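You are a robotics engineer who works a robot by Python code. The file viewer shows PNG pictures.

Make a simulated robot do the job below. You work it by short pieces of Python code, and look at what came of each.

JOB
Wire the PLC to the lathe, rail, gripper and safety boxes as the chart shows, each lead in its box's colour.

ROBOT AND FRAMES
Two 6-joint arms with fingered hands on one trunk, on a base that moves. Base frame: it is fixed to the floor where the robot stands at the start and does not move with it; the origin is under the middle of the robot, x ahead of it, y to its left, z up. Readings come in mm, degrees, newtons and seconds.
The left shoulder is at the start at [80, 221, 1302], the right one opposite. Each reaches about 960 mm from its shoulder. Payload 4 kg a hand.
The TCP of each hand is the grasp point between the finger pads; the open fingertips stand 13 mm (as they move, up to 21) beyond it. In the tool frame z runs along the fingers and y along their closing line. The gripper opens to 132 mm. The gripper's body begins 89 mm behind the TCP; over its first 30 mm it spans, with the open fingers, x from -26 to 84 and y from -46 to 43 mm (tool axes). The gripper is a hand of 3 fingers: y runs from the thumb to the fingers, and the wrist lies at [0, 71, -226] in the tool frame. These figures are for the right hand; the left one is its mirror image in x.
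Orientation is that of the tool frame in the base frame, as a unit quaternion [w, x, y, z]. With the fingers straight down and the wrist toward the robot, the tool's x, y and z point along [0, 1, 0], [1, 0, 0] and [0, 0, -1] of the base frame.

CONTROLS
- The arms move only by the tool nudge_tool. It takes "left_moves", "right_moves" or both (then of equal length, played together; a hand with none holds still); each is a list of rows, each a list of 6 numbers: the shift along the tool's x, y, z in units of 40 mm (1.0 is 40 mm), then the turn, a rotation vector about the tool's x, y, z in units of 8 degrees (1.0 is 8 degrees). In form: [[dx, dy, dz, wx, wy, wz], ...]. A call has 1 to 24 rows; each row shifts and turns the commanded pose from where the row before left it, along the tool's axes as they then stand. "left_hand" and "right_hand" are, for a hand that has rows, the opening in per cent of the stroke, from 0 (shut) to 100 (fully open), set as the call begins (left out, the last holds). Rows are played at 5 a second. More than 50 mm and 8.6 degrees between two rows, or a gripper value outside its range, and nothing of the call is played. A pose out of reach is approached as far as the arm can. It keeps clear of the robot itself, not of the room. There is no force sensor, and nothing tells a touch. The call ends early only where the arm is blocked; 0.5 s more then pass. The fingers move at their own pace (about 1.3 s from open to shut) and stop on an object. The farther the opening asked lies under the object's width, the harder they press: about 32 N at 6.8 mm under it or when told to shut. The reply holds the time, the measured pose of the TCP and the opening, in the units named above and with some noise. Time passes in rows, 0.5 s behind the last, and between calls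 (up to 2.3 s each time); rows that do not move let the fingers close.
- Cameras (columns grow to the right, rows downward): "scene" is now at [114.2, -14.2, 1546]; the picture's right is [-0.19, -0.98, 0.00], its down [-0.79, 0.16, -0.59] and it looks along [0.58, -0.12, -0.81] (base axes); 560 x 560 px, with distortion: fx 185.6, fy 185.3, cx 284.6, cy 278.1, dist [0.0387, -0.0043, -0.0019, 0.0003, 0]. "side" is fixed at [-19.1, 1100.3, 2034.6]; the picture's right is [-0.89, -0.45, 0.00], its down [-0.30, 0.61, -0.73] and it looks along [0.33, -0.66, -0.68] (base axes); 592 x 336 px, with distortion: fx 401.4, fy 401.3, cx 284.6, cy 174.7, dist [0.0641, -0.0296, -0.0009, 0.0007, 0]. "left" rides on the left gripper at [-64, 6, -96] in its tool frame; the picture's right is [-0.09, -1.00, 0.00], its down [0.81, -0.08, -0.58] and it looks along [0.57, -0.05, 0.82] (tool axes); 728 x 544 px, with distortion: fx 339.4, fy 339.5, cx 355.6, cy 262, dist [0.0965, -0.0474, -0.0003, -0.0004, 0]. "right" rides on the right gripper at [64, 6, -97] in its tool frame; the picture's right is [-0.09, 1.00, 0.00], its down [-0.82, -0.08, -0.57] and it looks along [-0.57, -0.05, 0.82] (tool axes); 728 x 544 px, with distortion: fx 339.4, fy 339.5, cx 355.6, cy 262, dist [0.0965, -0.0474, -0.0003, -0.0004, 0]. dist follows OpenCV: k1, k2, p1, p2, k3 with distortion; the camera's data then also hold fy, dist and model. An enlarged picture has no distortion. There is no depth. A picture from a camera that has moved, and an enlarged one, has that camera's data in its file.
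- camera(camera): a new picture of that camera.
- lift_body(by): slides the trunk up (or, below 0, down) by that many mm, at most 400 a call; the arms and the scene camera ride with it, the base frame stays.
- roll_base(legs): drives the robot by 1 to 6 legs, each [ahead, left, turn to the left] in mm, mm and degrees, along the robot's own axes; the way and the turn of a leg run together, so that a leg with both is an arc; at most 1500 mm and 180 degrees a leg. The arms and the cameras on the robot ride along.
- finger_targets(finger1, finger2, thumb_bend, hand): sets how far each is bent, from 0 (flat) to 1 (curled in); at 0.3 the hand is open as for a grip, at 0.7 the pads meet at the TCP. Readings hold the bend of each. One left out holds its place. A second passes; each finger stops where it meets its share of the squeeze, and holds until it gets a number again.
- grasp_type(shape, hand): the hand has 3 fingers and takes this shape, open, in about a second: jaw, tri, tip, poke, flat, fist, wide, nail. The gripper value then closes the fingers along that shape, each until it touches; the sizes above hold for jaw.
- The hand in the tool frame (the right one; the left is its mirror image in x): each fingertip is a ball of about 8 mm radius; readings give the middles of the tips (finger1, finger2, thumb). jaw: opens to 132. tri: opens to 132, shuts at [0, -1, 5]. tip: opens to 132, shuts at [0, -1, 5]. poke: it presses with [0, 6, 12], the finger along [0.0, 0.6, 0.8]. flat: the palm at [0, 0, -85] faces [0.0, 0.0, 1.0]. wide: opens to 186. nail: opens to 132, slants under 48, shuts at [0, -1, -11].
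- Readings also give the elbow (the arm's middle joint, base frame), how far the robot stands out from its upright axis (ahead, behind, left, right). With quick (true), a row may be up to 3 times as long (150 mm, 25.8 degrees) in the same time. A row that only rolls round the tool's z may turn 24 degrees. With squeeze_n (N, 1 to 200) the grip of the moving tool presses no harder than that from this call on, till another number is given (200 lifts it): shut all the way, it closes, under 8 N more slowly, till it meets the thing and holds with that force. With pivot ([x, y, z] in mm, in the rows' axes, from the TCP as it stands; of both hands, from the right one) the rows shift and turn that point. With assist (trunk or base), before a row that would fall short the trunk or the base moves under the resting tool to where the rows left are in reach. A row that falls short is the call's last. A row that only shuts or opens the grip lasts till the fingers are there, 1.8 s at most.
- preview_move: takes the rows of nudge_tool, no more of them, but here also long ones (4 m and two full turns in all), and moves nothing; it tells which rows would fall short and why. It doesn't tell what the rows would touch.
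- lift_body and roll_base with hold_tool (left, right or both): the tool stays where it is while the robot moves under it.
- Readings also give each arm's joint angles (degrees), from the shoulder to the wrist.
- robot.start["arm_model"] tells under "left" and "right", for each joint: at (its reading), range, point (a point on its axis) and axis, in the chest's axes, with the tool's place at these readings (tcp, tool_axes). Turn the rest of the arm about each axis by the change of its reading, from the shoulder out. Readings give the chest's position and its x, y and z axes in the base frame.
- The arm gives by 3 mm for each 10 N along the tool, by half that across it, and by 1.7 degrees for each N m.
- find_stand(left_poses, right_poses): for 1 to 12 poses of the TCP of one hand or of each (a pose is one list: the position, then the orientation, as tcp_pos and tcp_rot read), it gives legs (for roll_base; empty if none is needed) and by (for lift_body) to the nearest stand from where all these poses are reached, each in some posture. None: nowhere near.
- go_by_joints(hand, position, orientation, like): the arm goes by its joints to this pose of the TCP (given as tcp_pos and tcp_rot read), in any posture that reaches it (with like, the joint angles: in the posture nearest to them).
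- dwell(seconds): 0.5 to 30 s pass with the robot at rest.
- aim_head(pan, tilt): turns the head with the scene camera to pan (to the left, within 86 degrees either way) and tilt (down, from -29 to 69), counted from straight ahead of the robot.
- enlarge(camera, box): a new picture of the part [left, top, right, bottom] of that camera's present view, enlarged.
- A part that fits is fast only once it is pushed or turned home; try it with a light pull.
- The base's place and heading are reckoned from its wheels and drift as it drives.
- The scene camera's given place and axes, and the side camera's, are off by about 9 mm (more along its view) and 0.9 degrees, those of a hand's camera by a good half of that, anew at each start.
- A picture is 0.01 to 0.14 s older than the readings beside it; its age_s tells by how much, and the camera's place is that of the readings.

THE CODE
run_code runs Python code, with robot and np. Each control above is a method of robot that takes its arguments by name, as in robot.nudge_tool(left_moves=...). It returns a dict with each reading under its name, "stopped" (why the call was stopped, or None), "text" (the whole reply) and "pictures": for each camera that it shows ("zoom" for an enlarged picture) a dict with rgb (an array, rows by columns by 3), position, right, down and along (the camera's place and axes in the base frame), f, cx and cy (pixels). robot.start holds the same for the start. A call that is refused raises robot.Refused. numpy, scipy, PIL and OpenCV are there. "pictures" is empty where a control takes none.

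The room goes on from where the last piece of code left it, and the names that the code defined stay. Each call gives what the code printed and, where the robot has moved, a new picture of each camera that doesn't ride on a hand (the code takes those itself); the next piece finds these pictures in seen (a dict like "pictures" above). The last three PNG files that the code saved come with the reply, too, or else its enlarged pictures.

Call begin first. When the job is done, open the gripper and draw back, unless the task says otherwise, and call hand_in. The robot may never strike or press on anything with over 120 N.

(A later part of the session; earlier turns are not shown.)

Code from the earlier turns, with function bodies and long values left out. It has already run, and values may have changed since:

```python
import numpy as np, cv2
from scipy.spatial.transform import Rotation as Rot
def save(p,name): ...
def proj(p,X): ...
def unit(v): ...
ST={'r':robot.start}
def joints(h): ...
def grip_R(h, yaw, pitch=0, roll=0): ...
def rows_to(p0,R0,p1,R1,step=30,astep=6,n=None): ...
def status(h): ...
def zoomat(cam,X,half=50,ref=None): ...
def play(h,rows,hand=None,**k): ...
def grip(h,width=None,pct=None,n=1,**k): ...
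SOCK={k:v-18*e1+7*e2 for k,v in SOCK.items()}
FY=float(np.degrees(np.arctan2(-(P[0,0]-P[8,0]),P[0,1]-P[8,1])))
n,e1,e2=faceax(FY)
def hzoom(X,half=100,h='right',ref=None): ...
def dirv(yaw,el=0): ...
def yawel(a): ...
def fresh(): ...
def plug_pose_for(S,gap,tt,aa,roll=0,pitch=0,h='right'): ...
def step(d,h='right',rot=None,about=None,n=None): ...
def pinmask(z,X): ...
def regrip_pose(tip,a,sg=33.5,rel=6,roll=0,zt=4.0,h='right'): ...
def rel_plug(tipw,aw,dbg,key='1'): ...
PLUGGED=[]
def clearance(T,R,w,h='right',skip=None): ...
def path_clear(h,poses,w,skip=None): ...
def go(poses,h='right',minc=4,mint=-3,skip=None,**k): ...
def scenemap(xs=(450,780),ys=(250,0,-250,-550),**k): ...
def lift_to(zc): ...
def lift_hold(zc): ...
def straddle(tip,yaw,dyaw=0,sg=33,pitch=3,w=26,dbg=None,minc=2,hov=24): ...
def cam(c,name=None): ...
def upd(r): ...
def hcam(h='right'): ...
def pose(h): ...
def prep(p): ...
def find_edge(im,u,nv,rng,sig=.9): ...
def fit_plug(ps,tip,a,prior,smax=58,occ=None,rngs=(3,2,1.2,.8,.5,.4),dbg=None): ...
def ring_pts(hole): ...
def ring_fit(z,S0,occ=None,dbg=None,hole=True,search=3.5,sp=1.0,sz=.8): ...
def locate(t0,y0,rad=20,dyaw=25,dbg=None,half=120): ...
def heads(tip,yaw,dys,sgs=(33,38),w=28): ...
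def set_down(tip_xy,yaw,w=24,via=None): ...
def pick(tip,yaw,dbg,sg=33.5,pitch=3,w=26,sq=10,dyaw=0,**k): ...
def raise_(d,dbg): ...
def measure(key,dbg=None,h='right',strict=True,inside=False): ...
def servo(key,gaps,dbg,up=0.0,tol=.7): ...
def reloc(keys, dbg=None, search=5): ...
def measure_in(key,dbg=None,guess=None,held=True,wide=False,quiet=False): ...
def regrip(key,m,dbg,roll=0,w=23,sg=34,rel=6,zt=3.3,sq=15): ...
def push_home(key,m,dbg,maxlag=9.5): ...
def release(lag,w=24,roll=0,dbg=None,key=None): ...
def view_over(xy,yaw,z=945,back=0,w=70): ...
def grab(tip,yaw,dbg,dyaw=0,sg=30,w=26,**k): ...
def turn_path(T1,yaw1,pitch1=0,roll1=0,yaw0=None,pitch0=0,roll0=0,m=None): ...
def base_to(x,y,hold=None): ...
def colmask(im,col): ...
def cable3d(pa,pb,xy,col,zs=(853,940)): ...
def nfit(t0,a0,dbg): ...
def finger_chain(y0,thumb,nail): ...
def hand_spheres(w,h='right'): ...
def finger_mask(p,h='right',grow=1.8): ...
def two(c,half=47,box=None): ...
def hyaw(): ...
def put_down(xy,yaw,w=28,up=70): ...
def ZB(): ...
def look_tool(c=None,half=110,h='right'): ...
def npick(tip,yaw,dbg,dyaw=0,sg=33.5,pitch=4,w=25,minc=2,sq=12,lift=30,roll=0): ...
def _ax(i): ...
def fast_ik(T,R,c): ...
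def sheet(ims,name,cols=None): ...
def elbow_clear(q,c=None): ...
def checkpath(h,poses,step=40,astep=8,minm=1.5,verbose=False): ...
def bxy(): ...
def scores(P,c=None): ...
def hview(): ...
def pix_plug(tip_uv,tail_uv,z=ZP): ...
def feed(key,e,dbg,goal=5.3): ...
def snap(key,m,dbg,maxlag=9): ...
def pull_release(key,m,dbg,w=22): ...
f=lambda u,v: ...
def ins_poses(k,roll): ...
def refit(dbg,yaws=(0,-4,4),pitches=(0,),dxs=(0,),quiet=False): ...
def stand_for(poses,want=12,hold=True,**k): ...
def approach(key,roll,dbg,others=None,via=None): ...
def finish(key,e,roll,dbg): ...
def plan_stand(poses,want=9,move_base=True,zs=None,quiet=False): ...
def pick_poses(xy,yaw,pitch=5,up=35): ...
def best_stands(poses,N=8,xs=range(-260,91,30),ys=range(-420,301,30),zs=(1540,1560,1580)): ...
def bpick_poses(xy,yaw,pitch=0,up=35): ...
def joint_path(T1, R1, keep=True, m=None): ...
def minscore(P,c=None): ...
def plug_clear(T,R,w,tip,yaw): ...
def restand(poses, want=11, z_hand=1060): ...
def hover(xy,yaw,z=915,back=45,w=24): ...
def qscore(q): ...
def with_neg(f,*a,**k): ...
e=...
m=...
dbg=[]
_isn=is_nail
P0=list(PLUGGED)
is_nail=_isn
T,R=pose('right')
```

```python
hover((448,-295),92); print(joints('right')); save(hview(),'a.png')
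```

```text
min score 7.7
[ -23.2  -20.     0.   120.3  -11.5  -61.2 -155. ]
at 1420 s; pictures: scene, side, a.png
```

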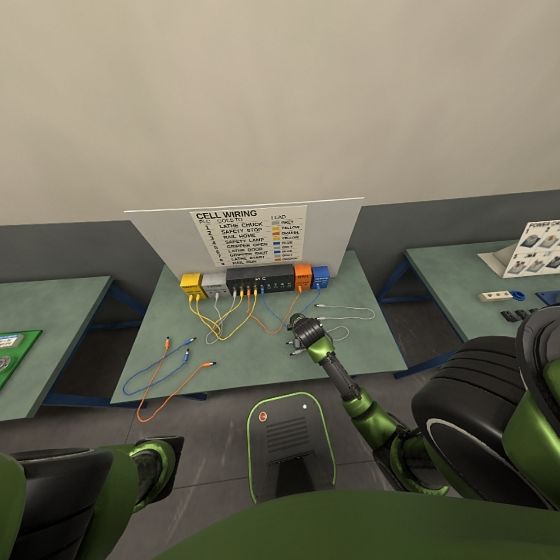

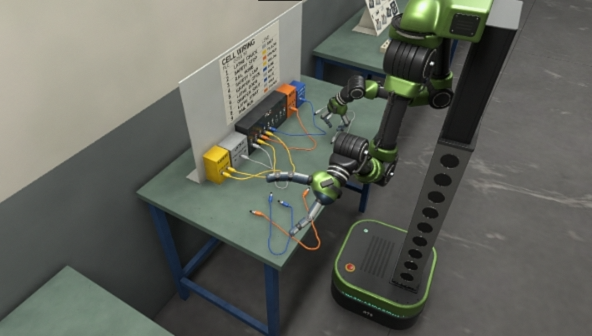

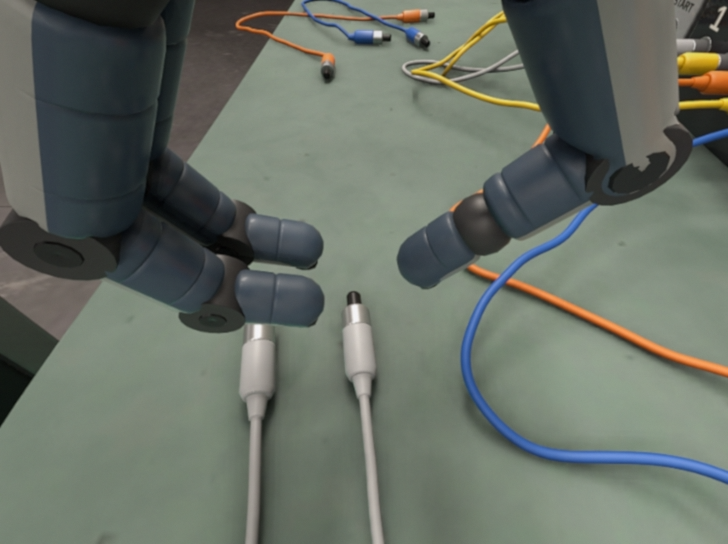

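```python
dbg=[]; t,y=pix_plug((262,312),(257,418)); t=t+dirv(y)*4
T,R=pose('right'); go((T+[-46,0,0],R),quiet=True); fresh()
t,y=locate(t,y,rad=10,dyaw=10,dbg=dbg)
try:
    npick(t,y,dbg,sg=34,pitch=4.5,sq=13,w=23)
    P=[(np.array([410,-320,960.]),grip_R('right',80,4)),(np.array([470,-280,985.]),grip_R('right',40,5)),(np.array([570,-260,960.]),grip_R('right',0,4,20))]; scores(P); go(P,step=14,quiet=True); fresh(); dbg.append(hview())
finally: sheet(dbg+two([480,-380,880],50)[1:],'a.png',2)
```

```text
pix [ 397.2 -311.9  859.5] 97 len 54
plug [ 394.6 -307.4  858.5] yaw 97.6 sc 1.60 inl 0.88 gap 332.4
in hand: tip [-34.2  -1.2  -7.3] axis [-0.6 -9.4] yaw -1.0 pitch 3.4 inl 0.96 w 10.2
[ 410. -320.  960.] (array([ -36.,  -21.,    0.,  129.,  -26.,  -77., -134.]), np.float64(10.8), 256)
[ 470. -280.  985.] (array([ -40.,   -3.,    0.,  117.,  -42., -105., -102.]), np.float64(10.1), 202)
[ 570. -260.  960.] (array([ -25.,   12.,    0.,   97.,  -21., -113.,  -71.]), np.float64(1.7), 189)
at 1435 s; pictures: scene, side, a.png
```

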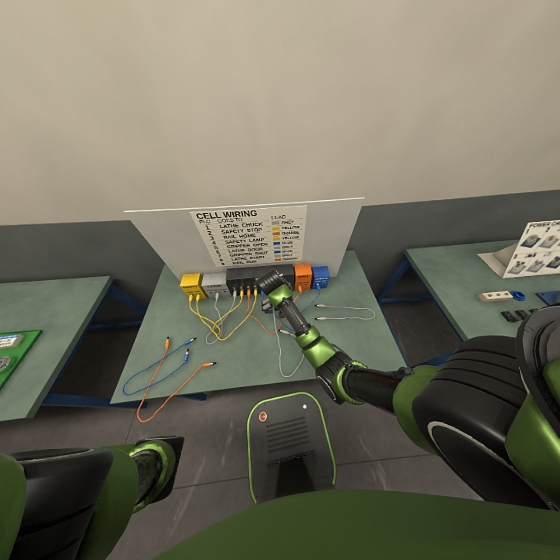

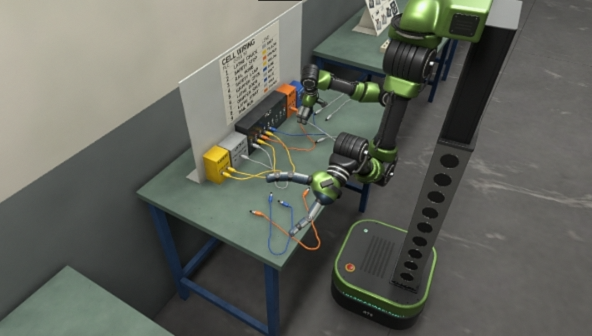

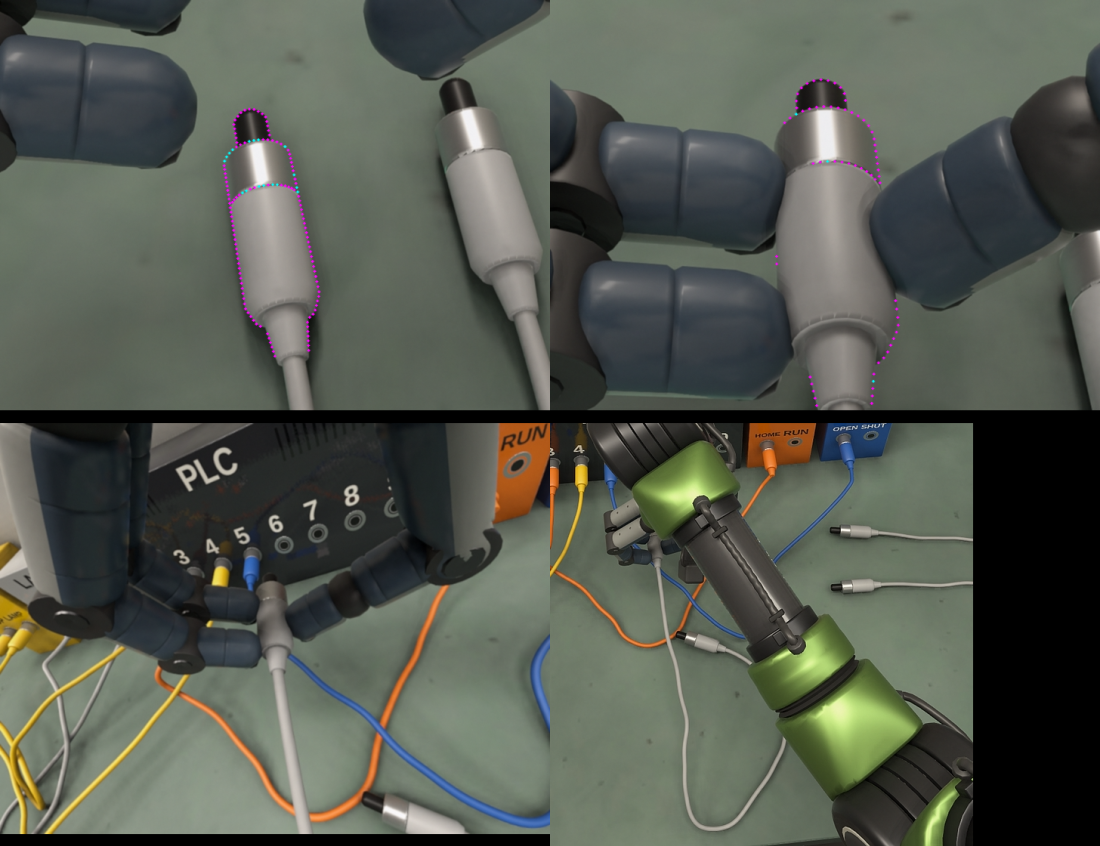

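```python
dbg=[]
try: e=approach('6',30,dbg)
finally: sheet(dbg[:1]+dbg[-2:]+two([480,-330,880],35)[1:],'a.png',2)
```

```text
in hand: tip [-33.9  -0.9  -6.8] axis [-0.6 -9.4] yaw -0.5 pitch 4.3 inl 0.97 w 10.2
coarse 6 0.88 [ 0.  -1.2]
coarse 7 0.86 [-0.  -0.7]
reloc 6 [1.2 0.2 0.4] 81 81
reloc 7 [0.4 0.1 0.4] 81 81
in hand: tip [-33.7  -1.   -6.6] axis [-0.6 -9.5] yaw -0.7 pitch 5.0 inl 0.91 w 10.2
6 gap 18.5 right 1.2 up 0.9 | yaw 0.6 el -0.4 | tip [-33.7  -0.8  -6.1] cz -9.5 inl 0.95 ring 81/81 jump 1.2 w 10.4
6 gap 8.8 right -0.3 up -0.3 | yaw 0.6 el -0.4 | tip [-33.6  -0.8  -6.2] cz -9.6 inl 0.98 ring 62/62 jump 1.1 w 10.4
6 gap 2.6 right -0.2 up -2.0 | yaw -0.2 el 0.4 | tip [-33.8  -0.9  -6.6] cz -9.4 inl 0.97 ring 51/51 jump 1.5 w 10.2
6 gap 1.7 right -0.9 up -0.1 | yaw -0.2 el 0.6 | tip [-33.8  -0.9  -6.6] cz -9.3 inl 0.94 ring 50/50 jump 0.6 w 10.2
6 gap 0.6 right 0.2 up -1.1 | yaw -0.3 el 0.6 | tip [-33.9  -1.   -6.5] cz -9.2 inl 0.99 ring 47/47 jump 0.6 w 10.2
at 1445 s; pictures: scene, side, a.png
```

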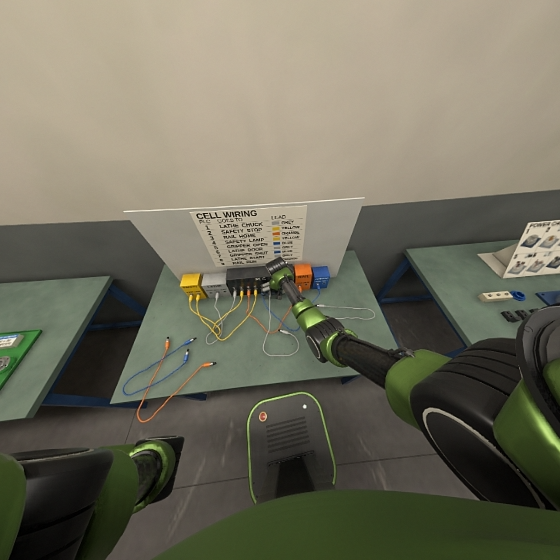

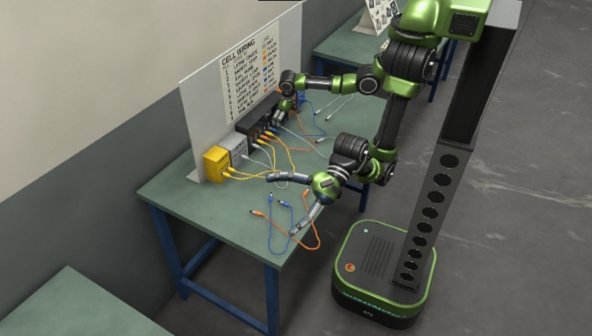

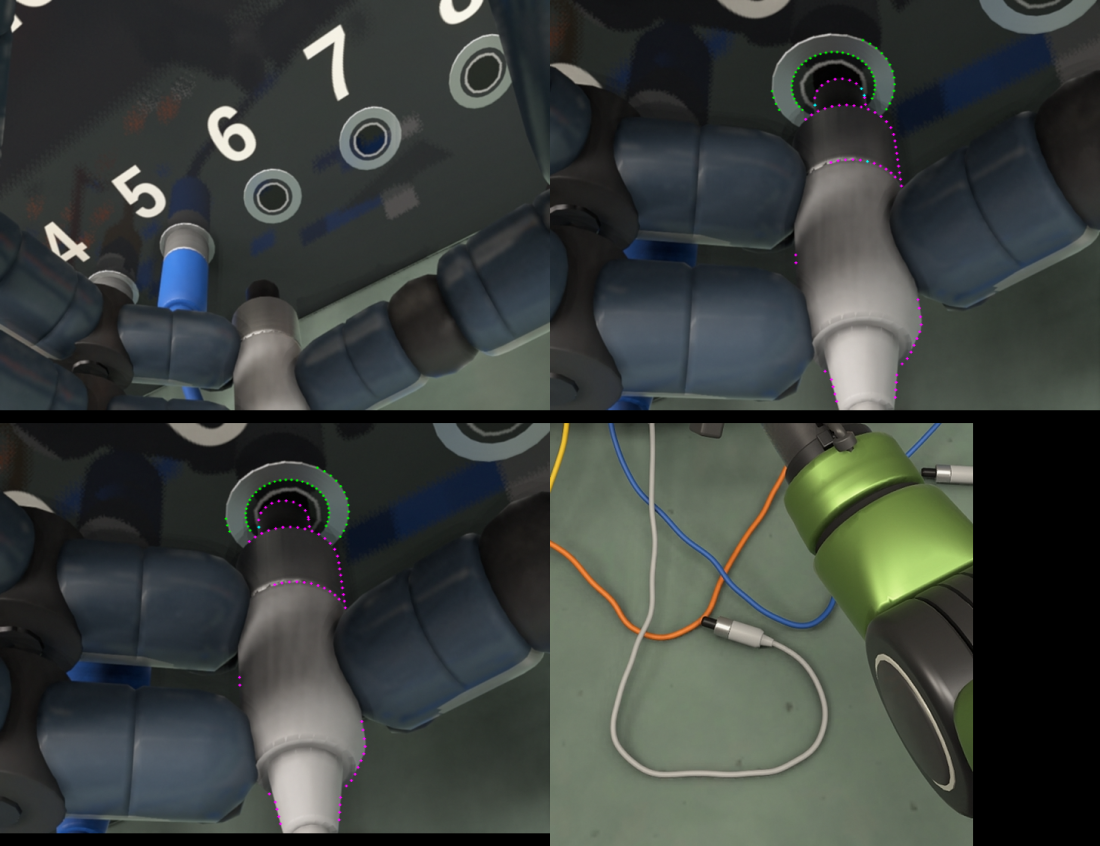

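```python
dbg=[]
try:
    m=finish('6',e,30,dbg)
finally: sheet(dbg[-6:],'a.png',3)
```

```text
6 depth 1.2 yaw 0.2 el -1.8 | tip [-33.3  -1.5  -5.5] cy -0.7 cz -9.6 inl 0.91 ring 36 | tcp-face 31.6 w 10.2 roll 29.9 pitch 5.2 yaw 0.6
   cmd 3.1 lag 1.7 slip 0.6 rot 2.6
6 depth 2.0 yaw 1.5 el -3.1 | tip [-32.8  -1.1  -5. ] cy -0.7 cz -9.9 inl 0.89 ring 30 | tcp-face 30.2 w 10.3 roll 29.9 pitch 5.1 yaw 0.6
   cmd 6.1 lag 2.4 slip 1.2 rot 4.0
6 depth 4.3 yaw 1.1 el -1.7 | tip [-32.9  -0.9  -5.8] cy -0.7 cz -10.0 inl 0.84 ring 33 | tcp-face 27.9 w 10.3 roll 29.8 pitch 5.2 yaw 0.6
   cmd 8.1 lag 2.3 slip 1.1 rot 2.8
6 depth 4.6 yaw 1.1 el -2.8 | tip [-32.4  -1.2  -5.4] cy -0.7 cz -10.0 inl 0.89 ring 19 | tcp-face 27.2 w 10.3 roll 29.8 pitch 5.1 yaw 0.5
   cmd 10.1 lag 3.6 slip 1.5 rot 3.6
right w 21.4 bend [0.69, 0.69, 0.48] tips [[12.3, 18.6, -11.4], [-11.8, 18.6, -11.2], [0.1, -20.8, -12.0]]
6 depth 6.1 yaw -0.4 el -1.4 | tip [-32.1  -2.3  -5.2] cy -1.3 cz -8.8 inl 0.84 ring 28 | tcp-face 25.5 w 21.4 roll 29.9 pitch 5.3 yaw 0.7
6 depth 6.2 yaw -1.2 el -0.4 | tip [-34.2  -0.1  -8.4] cy -0.0 cz -11.6 inl 0.91 ring 21 | tcp-face 27.0 w 21.6 roll 30.2 pitch 5.5 yaw -1.1
right w 11.5 bend [0.73, 0.73, 0.53] tips [[11.9, 12.2, -12.4], [-11.9, 11.9, -12.2], [0.1, -13.2, -13.6]]
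6 depth 5.4 yaw -3.6 el 4.4 | tip [-35.7  -0.2 -12.4] cy -0.3 cz -12.2 inl 0.70 ring 18 | tcp-face 29.0 w 11.5 roll 30.2 pitch 5.2 yaw -1.0
6 depth 7.9 yaw 0.7 el -1.8 | tip [-36.4  -0.1  -9.4] cy -0.2 cz -10.8 inl 0.78 ring 10 | tcp-face 28.4 w 11.2 roll 30.1 pitch 0.4 yaw -0.5
6 depth 7.9 yaw 0.8 el -2.0 | tip [-36.2  -0.1  -9.1] cy -0.2 cz -10.7 inl 0.84 ring 11 | tcp-face 28.2 w 11.1 roll 30.1 pitch 0.3 yaw -0.5
   cmd 2.5 lag 2.2 slip 0.2
6 depth 4.7 yaw 3.7 el -7.2 | tip [-33.6  -0.1  -7.6] cy -0.2 cz -12.5 inl 0.93 ring 10 | tcp-face 28.9 w 10.8 roll 29.9 pitch 0.2 yaw -0.5
   cmd 5.0 lag 5.4 slip 2.7
6 depth 7.4 yaw 2.9 el -4.5 | tip [-35.8   0.1  -8. ] cy -0.4 cz -11.4 inl 0.91 ring 23 | tcp-face 28.4 w 10.8 roll 29.9 pitch 0.2 yaw -0.5
   cmd 7.5 lag 7.5 slip 0.6
6 depth 8.6 yaw 1.0 el -0.9 | tip [-35.8   0.2  -9.2] cy -0.4 cz -10.3 inl 0.87 ring -14 | tcp-face 27.2 w 10.8 roll 30.1 pitch 0.4 yaw -0.4
   cmd 10.0 lag 9.0 slip 0.6
NOT HOME
Traceback (most recent call last):
  File "code217", line 3, in <module>
    m=finish('6',e,30,dbg)
RuntimeError: not home
at 1456 s; pictures: scene, side, a.png
```

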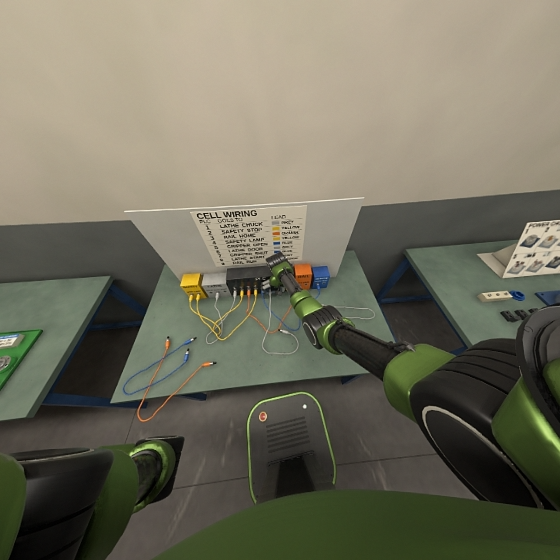

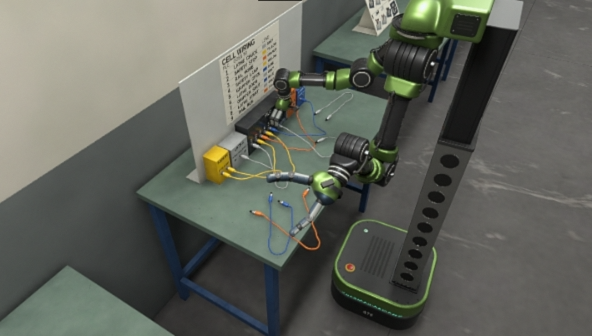

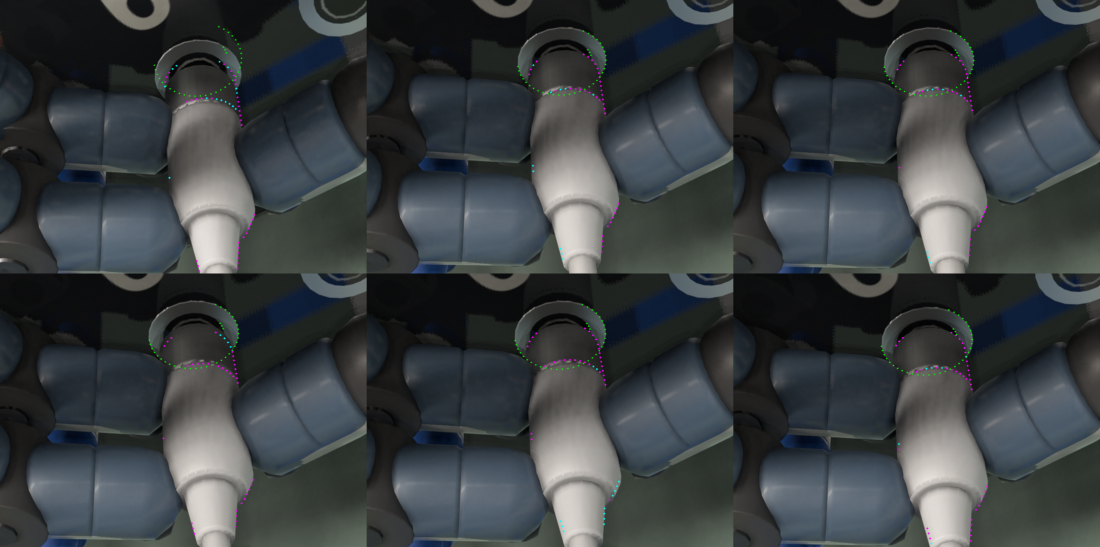

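```python
src='''
def regrip(key,m,dbg,roll=0,w=23,sg=34,rel=6,zt=3.3,sq=15):
    step(-n*1.0); grip('right',w); fresh()
    a0=dirv(FY,1.5); m=measure_in(key,dbg,guess=(SOCK[key]+a0*m['dep'],a0),wide=True)
    if m['inl']<.7 or m['dep']<2.5: raise RuntimeError('plug not where expected')
    def damp(m):
        yw,el=yawel(m['a']); a=dirv(FY+np.clip(yw-FY,-2.5,2.5)*.7,np.clip(el,-1.5,4)*.7); return m['S']+a*m['dep'],a
    for i in range(3):
        T,R=pose('right'); Pg,Rg=regrip_pose(m['tip'],m['a'],sg,rel,roll,zt); R1=regrip_pose(*damp(m),sg,rel,roll,zt)[1]
        C=Pg+Rg@np.array([0,-.5,zt]); Pg=C-R1@np.array([0,-.5,zt]); Rg=R1
        dt=R.T@(Pg-T); ang=np.degrees(Rot.from_matrix(R.T@Rg).magnitude())
        if i and abs(dt[0])<1.1 and abs(dt[1])<1.3 and abs(dt[2])<1.0 and ang<1.5: break
        play('right',rows_to(T,R,Pg,Rg,3,3))
        m=measure_in(key,None,guess=(SOCK[key]+m['tip']-m['S'],m['a']))
        if m['inl']<.7: raise RuntimeError('lost the plug')
    grip('right',pct=0,squeeze_n=sq); fresh(); m0=m; ms=[]
    for i in range(3):
        m=measure_in(key,dbg if i==0 else None,guess=(SOCK[key]+m0['tip']-m0['S'],m0['a'])); ms.append(m)
        if m['inl']>.85: break
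        fresh()
    m=max(ms,key=lambda m:m['inl'])
    if m['inl']<.6 or ST['r']['right_grip_width']<7: raise RuntimeError('doubtful regrip')
    rv=np.cross(m['a'],n)*.8; mag=np.degrees(np.linalg.norm(rv))
    if mag>1 and m['inl']>.8:
        rv*=min(1,2.5/mag); step(np.zeros(3),rot=rv,about=m['S'],n=3); m=measure_in(key,dbg)
    return m
'''
open('lib32.py','w').write(src); exec(src)
dbg=[]
try:
    step(-n*7.5,n=3)
    m=regrip('6',dict(dep=7.5,a=n.copy()),dbg,roll=30,w=22,sg=35.2,rel=7,zt=-11,sq=28)
    m=snap('6',m,dbg,maxlag=8)
finally: sheet(dbg[-6:],'a.png',3)
```

```text
right w 22.1 bend [0.7, 0.69, 0.48] tips [[11.9, 17.3, -10.9], [-12.5, 18.8, -11.1], [-0.6, -20.0, -11.8]]
6 depth 6.5 yaw 2.9 el -4.2 | tip [-33.8   0.   -7.6] cy -0.5 cz -10.9 inl 0.91 ring 20 | tcp-face 27.2 w 22.1 roll 30.3 pitch 0.4 yaw -0.4
6 depth 7.4 yaw 2.2 el -2.9 | tip [-35.8  -1.3  -5.4] cy -0.9 cz -10.8 inl 0.90 ring 11 | tcp-face 27.9 w 22.1 roll 30.1 pitch 4.8 yaw 1.1
6 depth 6.7 yaw 2.3 el -3.4 | tip [-34.7  -0.7  -5.4] cy -0.4 cz -11.3 inl 0.88 ring 21 | tcp-face 27.3 w 22.1 roll 30.0 pitch 5.5 yaw 0.9
right w 11.2 bend [0.73, 0.73, 0.54] tips [[12.2, 12.8, -12.4], [-12.8, 12.4, -12.1], [-0.9, -11.6, -13.4]]
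6 depth 9.0 yaw 0.0 el -1.7 | tip [-36.8  -0.8  -5.9] cy 0.4 cz -10.4 inl 0.84 ring 15 | tcp-face 27.0 w 11.2 roll 29.9 pitch 5.6 yaw 0.9
6 depth 9.0 yaw 0.2 el -1.9 | tip [-36.8  -0.7  -5.8] cy 0.4 cz -10.6 inl 0.86 ring 15 | tcp-face 27.0 w 11.1 roll 29.9 pitch 5.6 yaw 0.9
6 depth 7.4 yaw -0.2 el -0.9 | tip [-37.3  -1.2  -4.2] cy 0.0 cz -9.1 inl 0.82 ring -12 | tcp-face 29.2 w 10.2 roll 29.8 pitch 6.7 yaw 1.3
6 depth 7.4 yaw -0.5 el -0.3 | tip [-37.2  -1.1  -4.5] cy 0.1 cz -8.9 inl 0.91 ring -14 | tcp-face 29.0 w 10.2 roll 29.8 pitch 6.7 yaw 1.3
   cmd 2.5 lag 2.4 slip 0.1
6 depth 9.7 yaw 0.8 el 3.9 | tip [-39.4   2.4  -5.3] cy 1.5 cz -7.8 inl 0.70 ring 12 | tcp-face 28.8 w 10.2 roll 29.6 pitch 6.6 yaw 1.3
   cmd 5.0 lag 4.2 slip -2.1
6 depth 13.0 yaw -1.7 el 1.8 | tip [-37.9  -1.2  -5.4] cy -0.0 cz -8.2 inl 0.79 ring 16 | tcp-face 23.9 w 10.3 roll 29.7 pitch 6.8 yaw 1.2
   cmd 7.5 lag 2.0 slip -0.6
6 depth 13.8 yaw 0.1 el 0.7 | tip [-38.1   0.9  -5.7] cy 1.5 cz -9.8 inl 0.72 ring -2 | tcp-face 23.3 w 10.3 roll 29.7 pitch 6.7 yaw 1.3
   cmd 9.0 lag 3.2 slip -0.9
at 1468 s; pictures: scene, side, a.png
```

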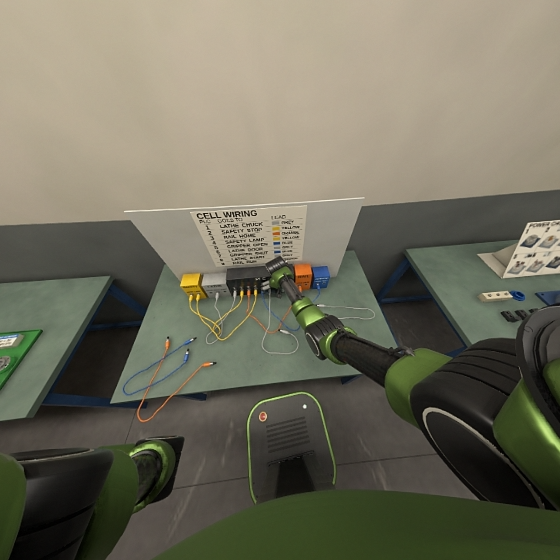

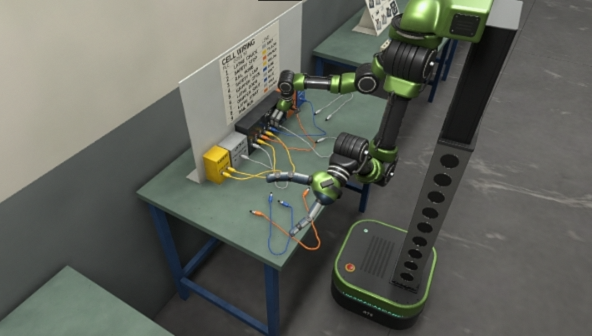

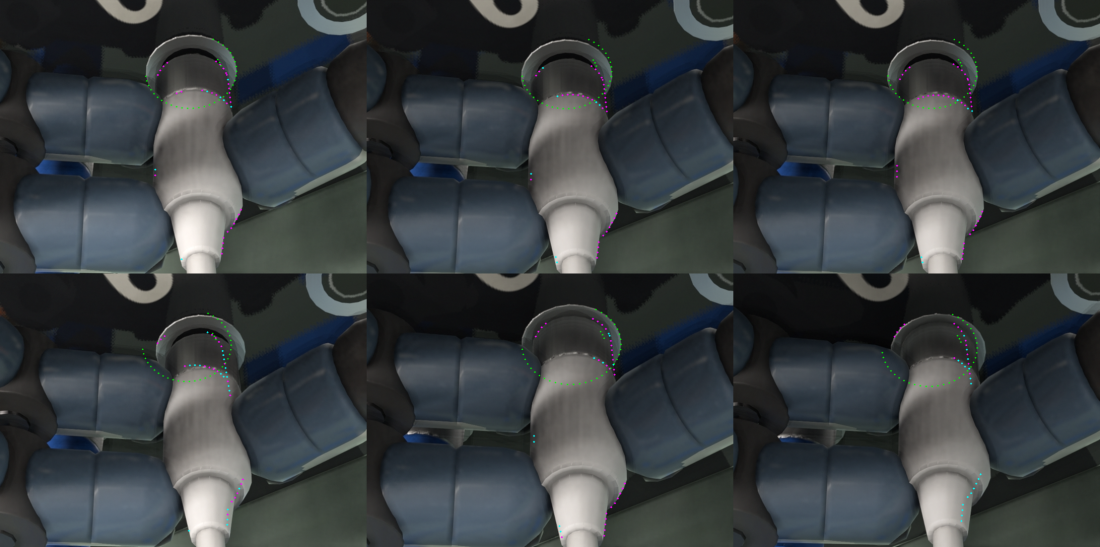

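```python
dbg=[]; m['lag']=min(m['lag'],5)
try: pull_release('6',m,dbg)
finally: sheet(dbg,'a.png',2)
T,R=pose('right'); go([(T-n*50+[0,-10,40],R)],quiet=True); fresh()
print(minscore(pick_poses((505,-275),70,up=70)))
hover((505,-275),70); save(hview(),'b.png')
```

```text
6 depth 15.6 yaw -3.9 el 5.9 | tip [-39.4  -1.2  -7. ] cy 0.0 cz -6.8 inl 0.81 ring 13 | tcp-face 22.8 w 10.3 roll 29.7 pitch 6.7 yaw 1.2
   pull: hand back 0.1 of 5.2
6 depth 15.1 yaw -3.7 el 4.5 | tip [-38.5  -1.5  -6.1] cy 0.0 cz -6.8 inl 0.82 ring -5 | tcp-face 22.5 w 10.3 roll 29.6 pitch 6.7 yaw 1.3
right w 22.0 bend [0.69, 0.69, 0.48] tips [[11.5, 19.1, -10.6], [-13.3, 19.5, -11.4], [-0.7, -20.4, -11.3]]
20.7
min score 14.1
at 1481 s; pictures: scene, side, a.png, b.png
```

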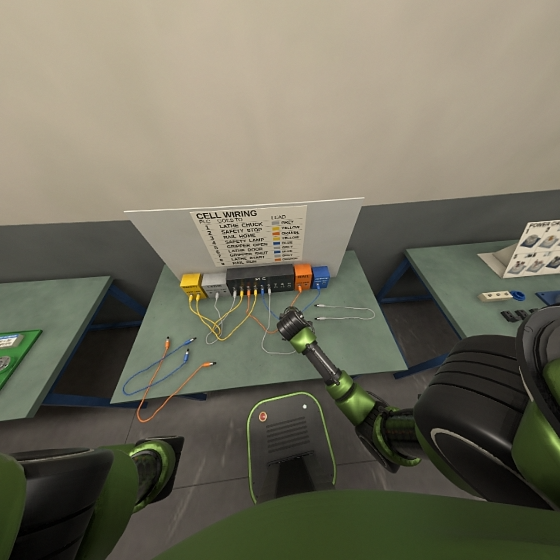

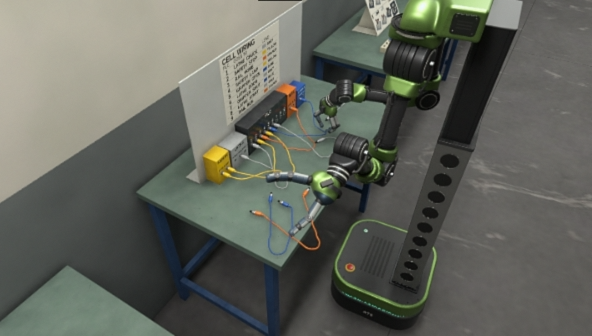

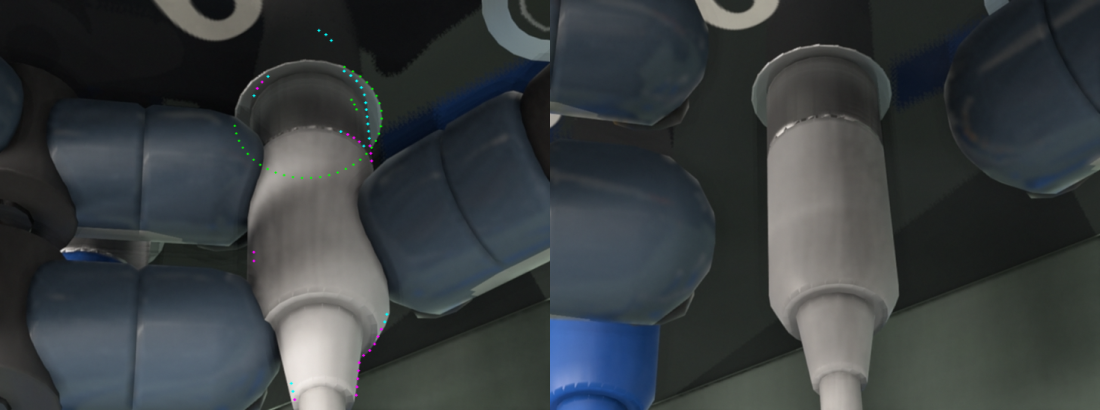

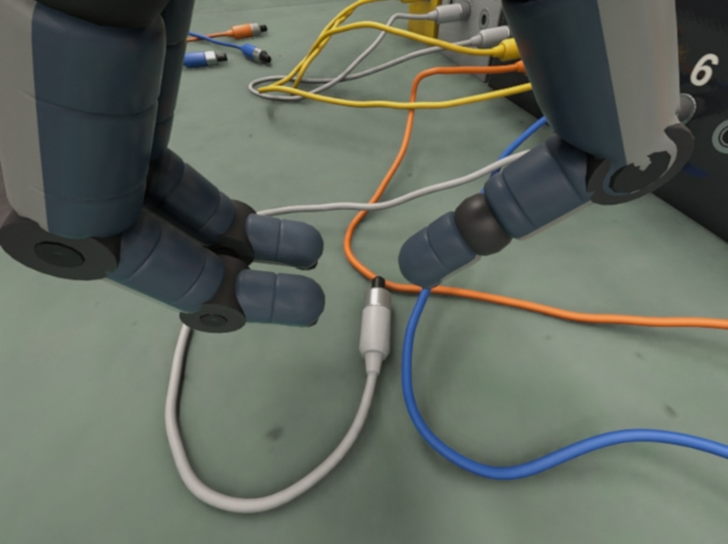

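```python
t,y=pix_plug((378,276),(373,373)); t,y=locate(t,y,rad=6,dyaw=8); a=dirv(y); rt=dirv(y-90)
pa=hzoom(t-a*50,170)
T,R=pose('right'); go((T+rt*45+[0,0,5],R),quiet=True); fresh(); pb=hzoom(t-a*50,170)
for col in ('blue','grey'):
  mk=colmask(pa['rgb'],col)
  for s in (15,35,55,75,90,105):
    ls=np.arange(-45,60,.5); X=t-a*s+ls[:,None]*rt; X[:,2]=857; uv=np.round(proj(pa,X)).astype(int)
    ok=(uv[:,0]>=0)&(uv[:,0]<728)&(uv[:,1]>=0)&(uv[:,1]<544); h=np.zeros(len(ls),bool); h[ok]=mk[uv[ok,1],uv[ok,0]]
    for r in np.split(ls[h],np.where(np.diff(ls[h])>1)[0]+1):
        if len(r)>4:
            Xc=t-a*s+r.mean()*rt; print(col,s,round(r.mean(),1),[(round((t-np.array(c))@a),round((np.array(c)-t)@rt,1),c[2]) for c in cable3d(pa,pb,Xc[:2],col,(850,895))])
sheet([pa['rgb'][::-1,::-1],pb['rgb'][::-1,::-1]],'a.png')
```

```text
pix [ 515.1 -275.1  859.5] 62 len 58
plug [ 515.1 -275.1  858. ] yaw 61.2 sc 1.67 inl 0.81 gap 215.5
blue 15 23.5 [(29, np.float64(21.2), 876.0)]
blue 35 17.2 [(47, np.float64(15.7), 877.0)]
blue 55 15.5 [(62, np.float64(14.5), 871.5)]
blue 75 19.2 [(77, np.float64(18.8), 862.5)]
blue 90 36.2 [(90, np.float64(36.1), 857.5)]
blue 90 58.2 [(94, np.float64(52.8), 872.2)]
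grey 15 -2.5 []
grey 35 -0.2 [(41, np.float64(0.2), 866.0)]
grey 55 0.0 [(54, np.float64(-0.1), 854.0), (58, np.float64(0.2), 863.5)]
grey 75 -3.8 [(77, np.float64(-3.5), 862.0)]
grey 90 -11.2 [(91, np.float64(-10.6), 862.2)]
at 1482 s; pictures: scene, side, a.png
```

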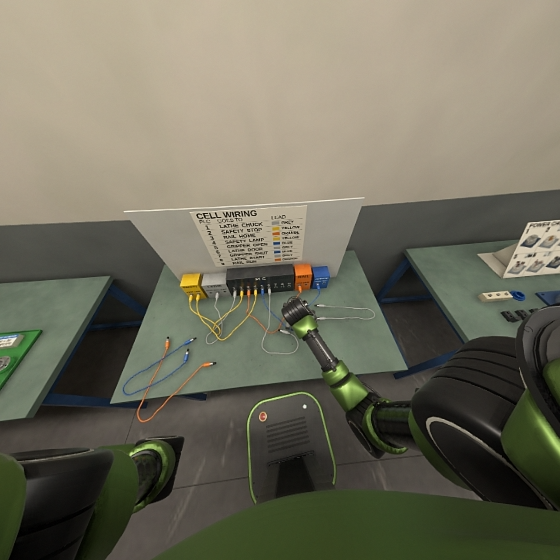

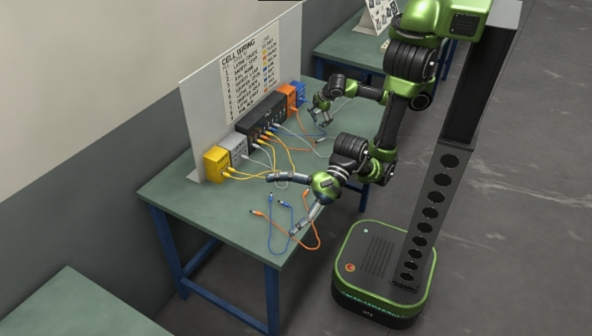

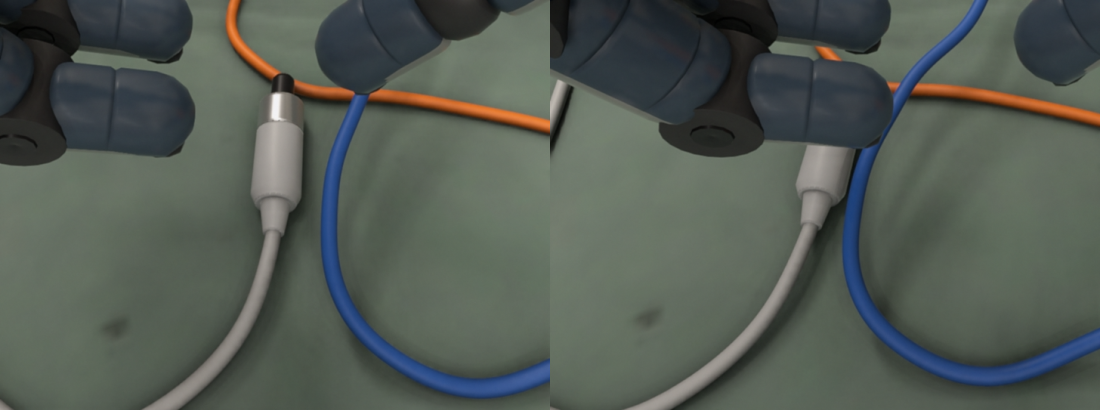

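```python
s=open('lib21.py').read(); s=s[s.index('def npick'):].replace("lift=30,roll=0):","lift=30,roll=0,hov=26):").replace("T+[0,0,26]","T+[0,0,hov]"); open('lib33.py','w').write(s); exec(s)
R=grip_R('right',y,4.5); T=t-a*34-R@np.array([0,-.5,-11]); T[2]=849.1
go([(T-rt*17+[0,0,50],R),(T-rt*17+[0,0,17.5],R)],hand=22/1.32,step=10,quiet=True); dbg=[hview()]
go((T+rt*4+[0,0,17.5],R),step=6,quiet=True); fresh(); dbg.append(hview())
try: npick(t,y,dbg,sg=34,pitch=4.5,sq=13,w=22,hov=16)
finally: sheet(dbg+[hview()],'a.png',2)
```

```text
in hand: tip [-33.1  -0.6  -7.4] axis [-0.1 -9.1] yaw -0.8 pitch 2.9 inl 0.98 w 9.9
at 1495 s; pictures: scene, side, a.png
```

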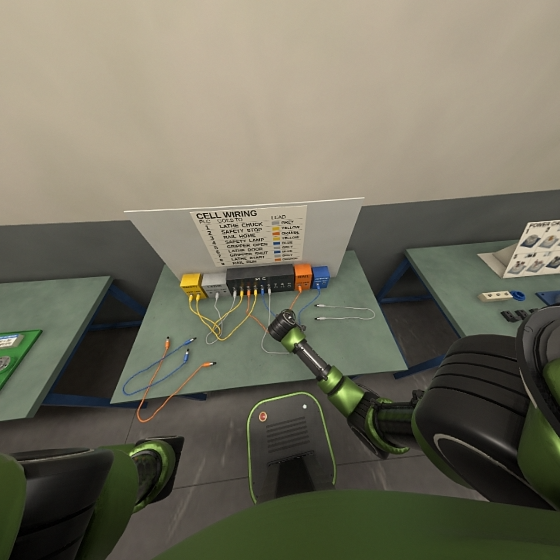

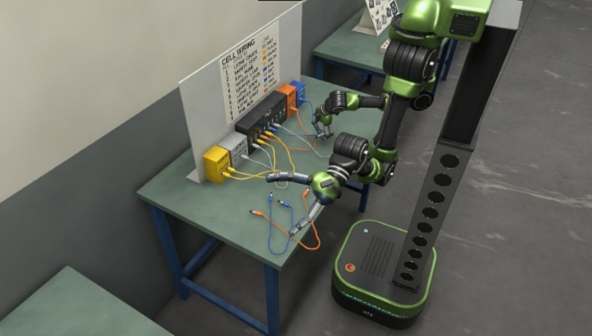

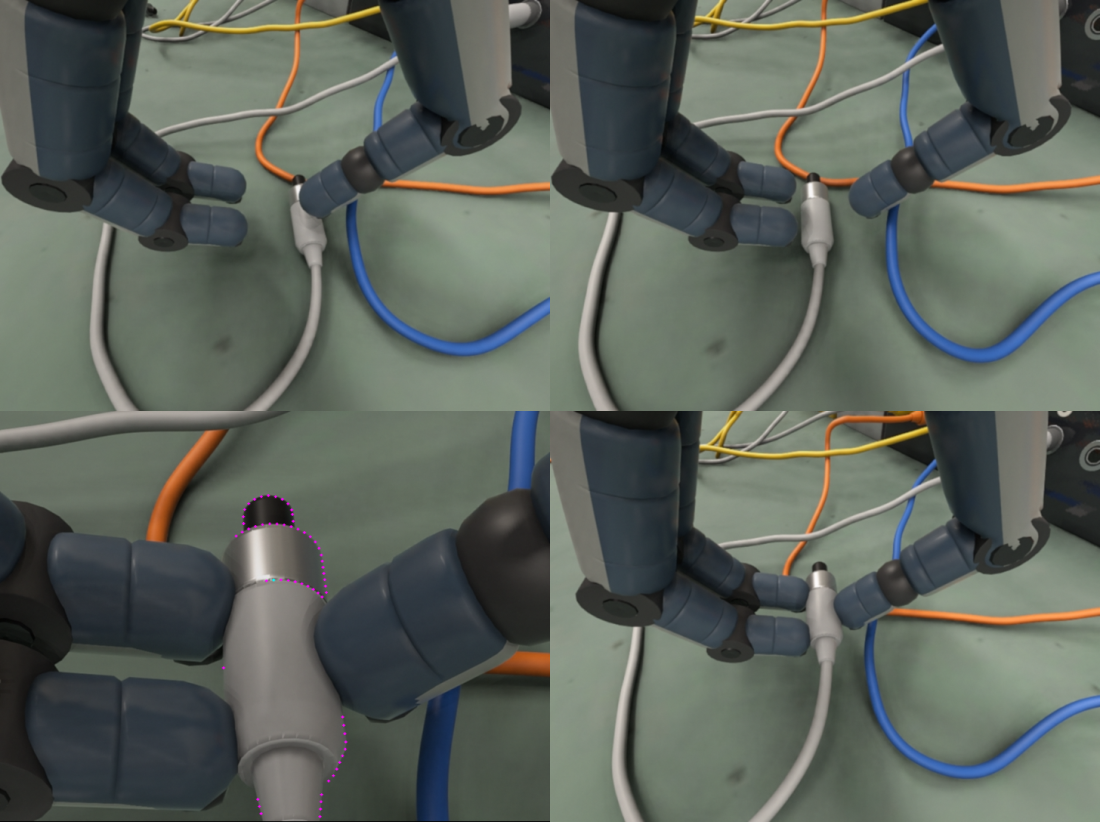

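```python
T,R=pose('right'); go([(np.array([480,-330,960.]),grip_R('right',55,5))],step=14,quiet=True)
lift_to(1570); base_to(-110,-130); fresh(); status('right')
P=[(np.array([335,-200,1170.]),grip_R('right',35,22)),(np.array([370,-60,1100.]),grip_R('right',30,15))]; scores(P); go(P,step=16,quiet=True); fresh()
ims=[zoomat('scene',[500,-180,900],50)]
base_to(-60,130,hold='right'); fresh()
P=[(np.array([430,-70,930.]),grip_R('right',10,4))]; scores(P); go(P,step=16,quiet=True); fresh()
sheet(ims+two([500,-180,880],50)+[hview()],'a.png',2)
```

```text
base [-108.2, -130.3, 0.4] None
right p [ 301.  -218.3 1050.9] q [ -30.8  -10.5    0.   120.5  -34.3  -87.3 -117.7] w 9.7 stopped None t 1501.2
[ 335. -200. 1170.] (array([ -32.,   -4.,    0.,  133.,  -40., -102., -103.]), np.float64(8.5), 387)
[ 370.  -60. 1100.] (array([ -45.,   13.,    0.,  101.,  -44., -107.,  -85.]), np.float64(8.5), 359)
base [-62.5, 127.8, -0.3] None
[430. -70. 930.] (array([-13.,   2.,   0.,  87., -40., -89., -85.]), np.float64(26.4), 265)
at 1517 s; pictures: scene, side, a.png
```

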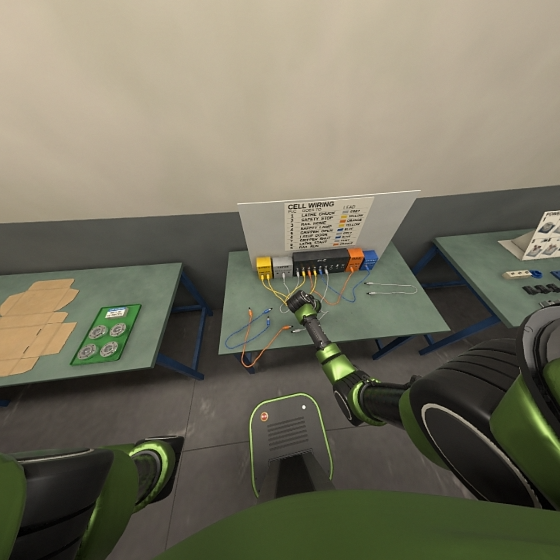

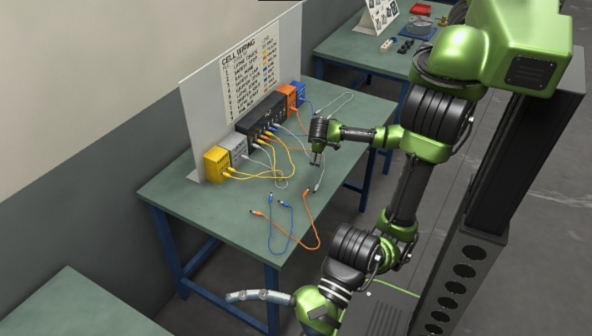

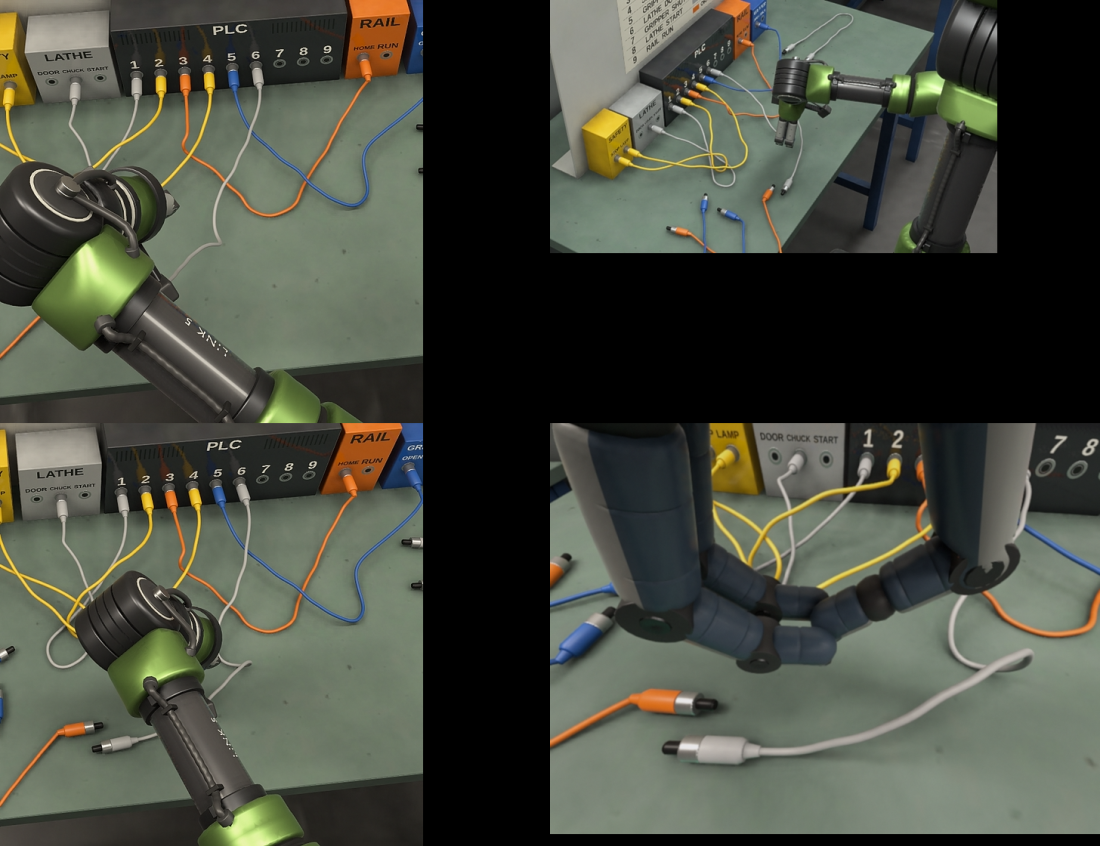

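```python
grip('right',24); t,y=pix_plug((112*1.3236,324*1.3236),(208*1.3236,325*1.3236))
z=hzoom(SOCK['6']-n*20,45); z2=zoomat('scene',SOCK['5']-n*20,18); save(z2,'b.png')
with_neg(restand,pick_poses(t[:2],y,up=70)+pick_poses((475,-70),10,up=70))
hover(t[:2],y); save(hview(),'a.png')
```

```text
right w 24.2 bend [0.68, 0.68, 0.48] tips [[11.9, 19.3, -11.6], [-11.9, 19.5, -11.2], [0.2, -21.0, -12.8]]
pix [394.   26.5 859.5] 93 len 58
stand [ -50.    60.  1568.2   11.6]
base [-51.6, 61.2, -0.7] None
min score 9.1
at 1529 s; pictures: scene, side, b.png, a.png
```

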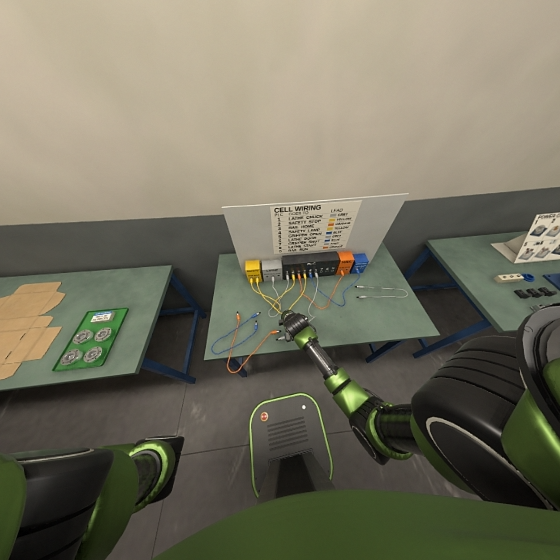

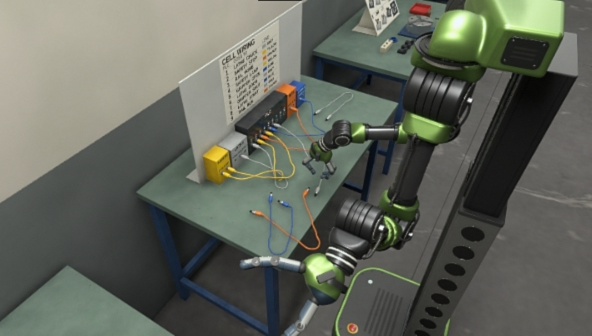

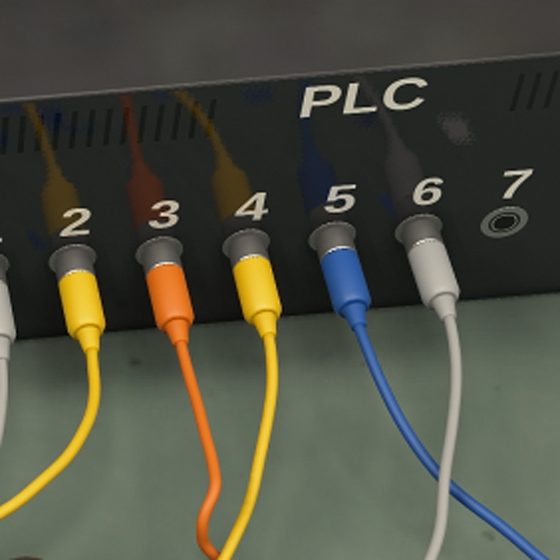

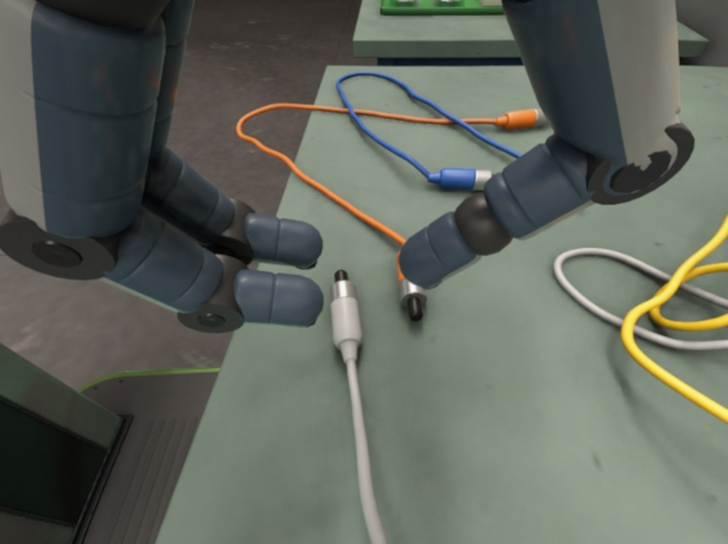

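```python
dbg=[]; t,y=pix_plug((340,270),(351,362)); t,y=locate(t,y,rad=6,dyaw=8)
try:
    npick(t,y,dbg,sg=34,pitch=4.5,sq=13,w=22)
    P=[(np.array([410,-50,890.]),grip_R('right',60,3)),(np.array([440,-75,885.]),grip_R('right',15,3))]; go(P,step=12,quiet=True); fresh(); dbg.append(hview())
    R=grip_R('right',15,3); go((np.array([440,-75,850.5]),R),step=8,mint=-5,quiet=True); grip('right',26); fresh()
    go([(np.array([440,-75,866.]),R),(np.array([425,-78,915.]),R)],step=10,mint=-5,quiet=True); fresh()
finally: sheet(dbg+[hview()],'a.png',2)
```

```text
pix [383.3  40.2 859.5] 96 len 59
plug [383.2  40.  858.5] yaw 95.7 sc 1.51 inl 0.72 gap 371.1
in hand: tip [-36.6  -2.9  -5.9] axis [-0.6 -9. ] yaw -3.6 pitch 4.9 inl 0.94 w 10.1
right w 26.3 bend [0.68, 0.67, 0.48] tips [[12.2, 20.4, -11.5], [-11.7, 21.2, -10.5], [0.1, -21.6, -12.2]]
at 1547 s; pictures: scene, side, a.png
```

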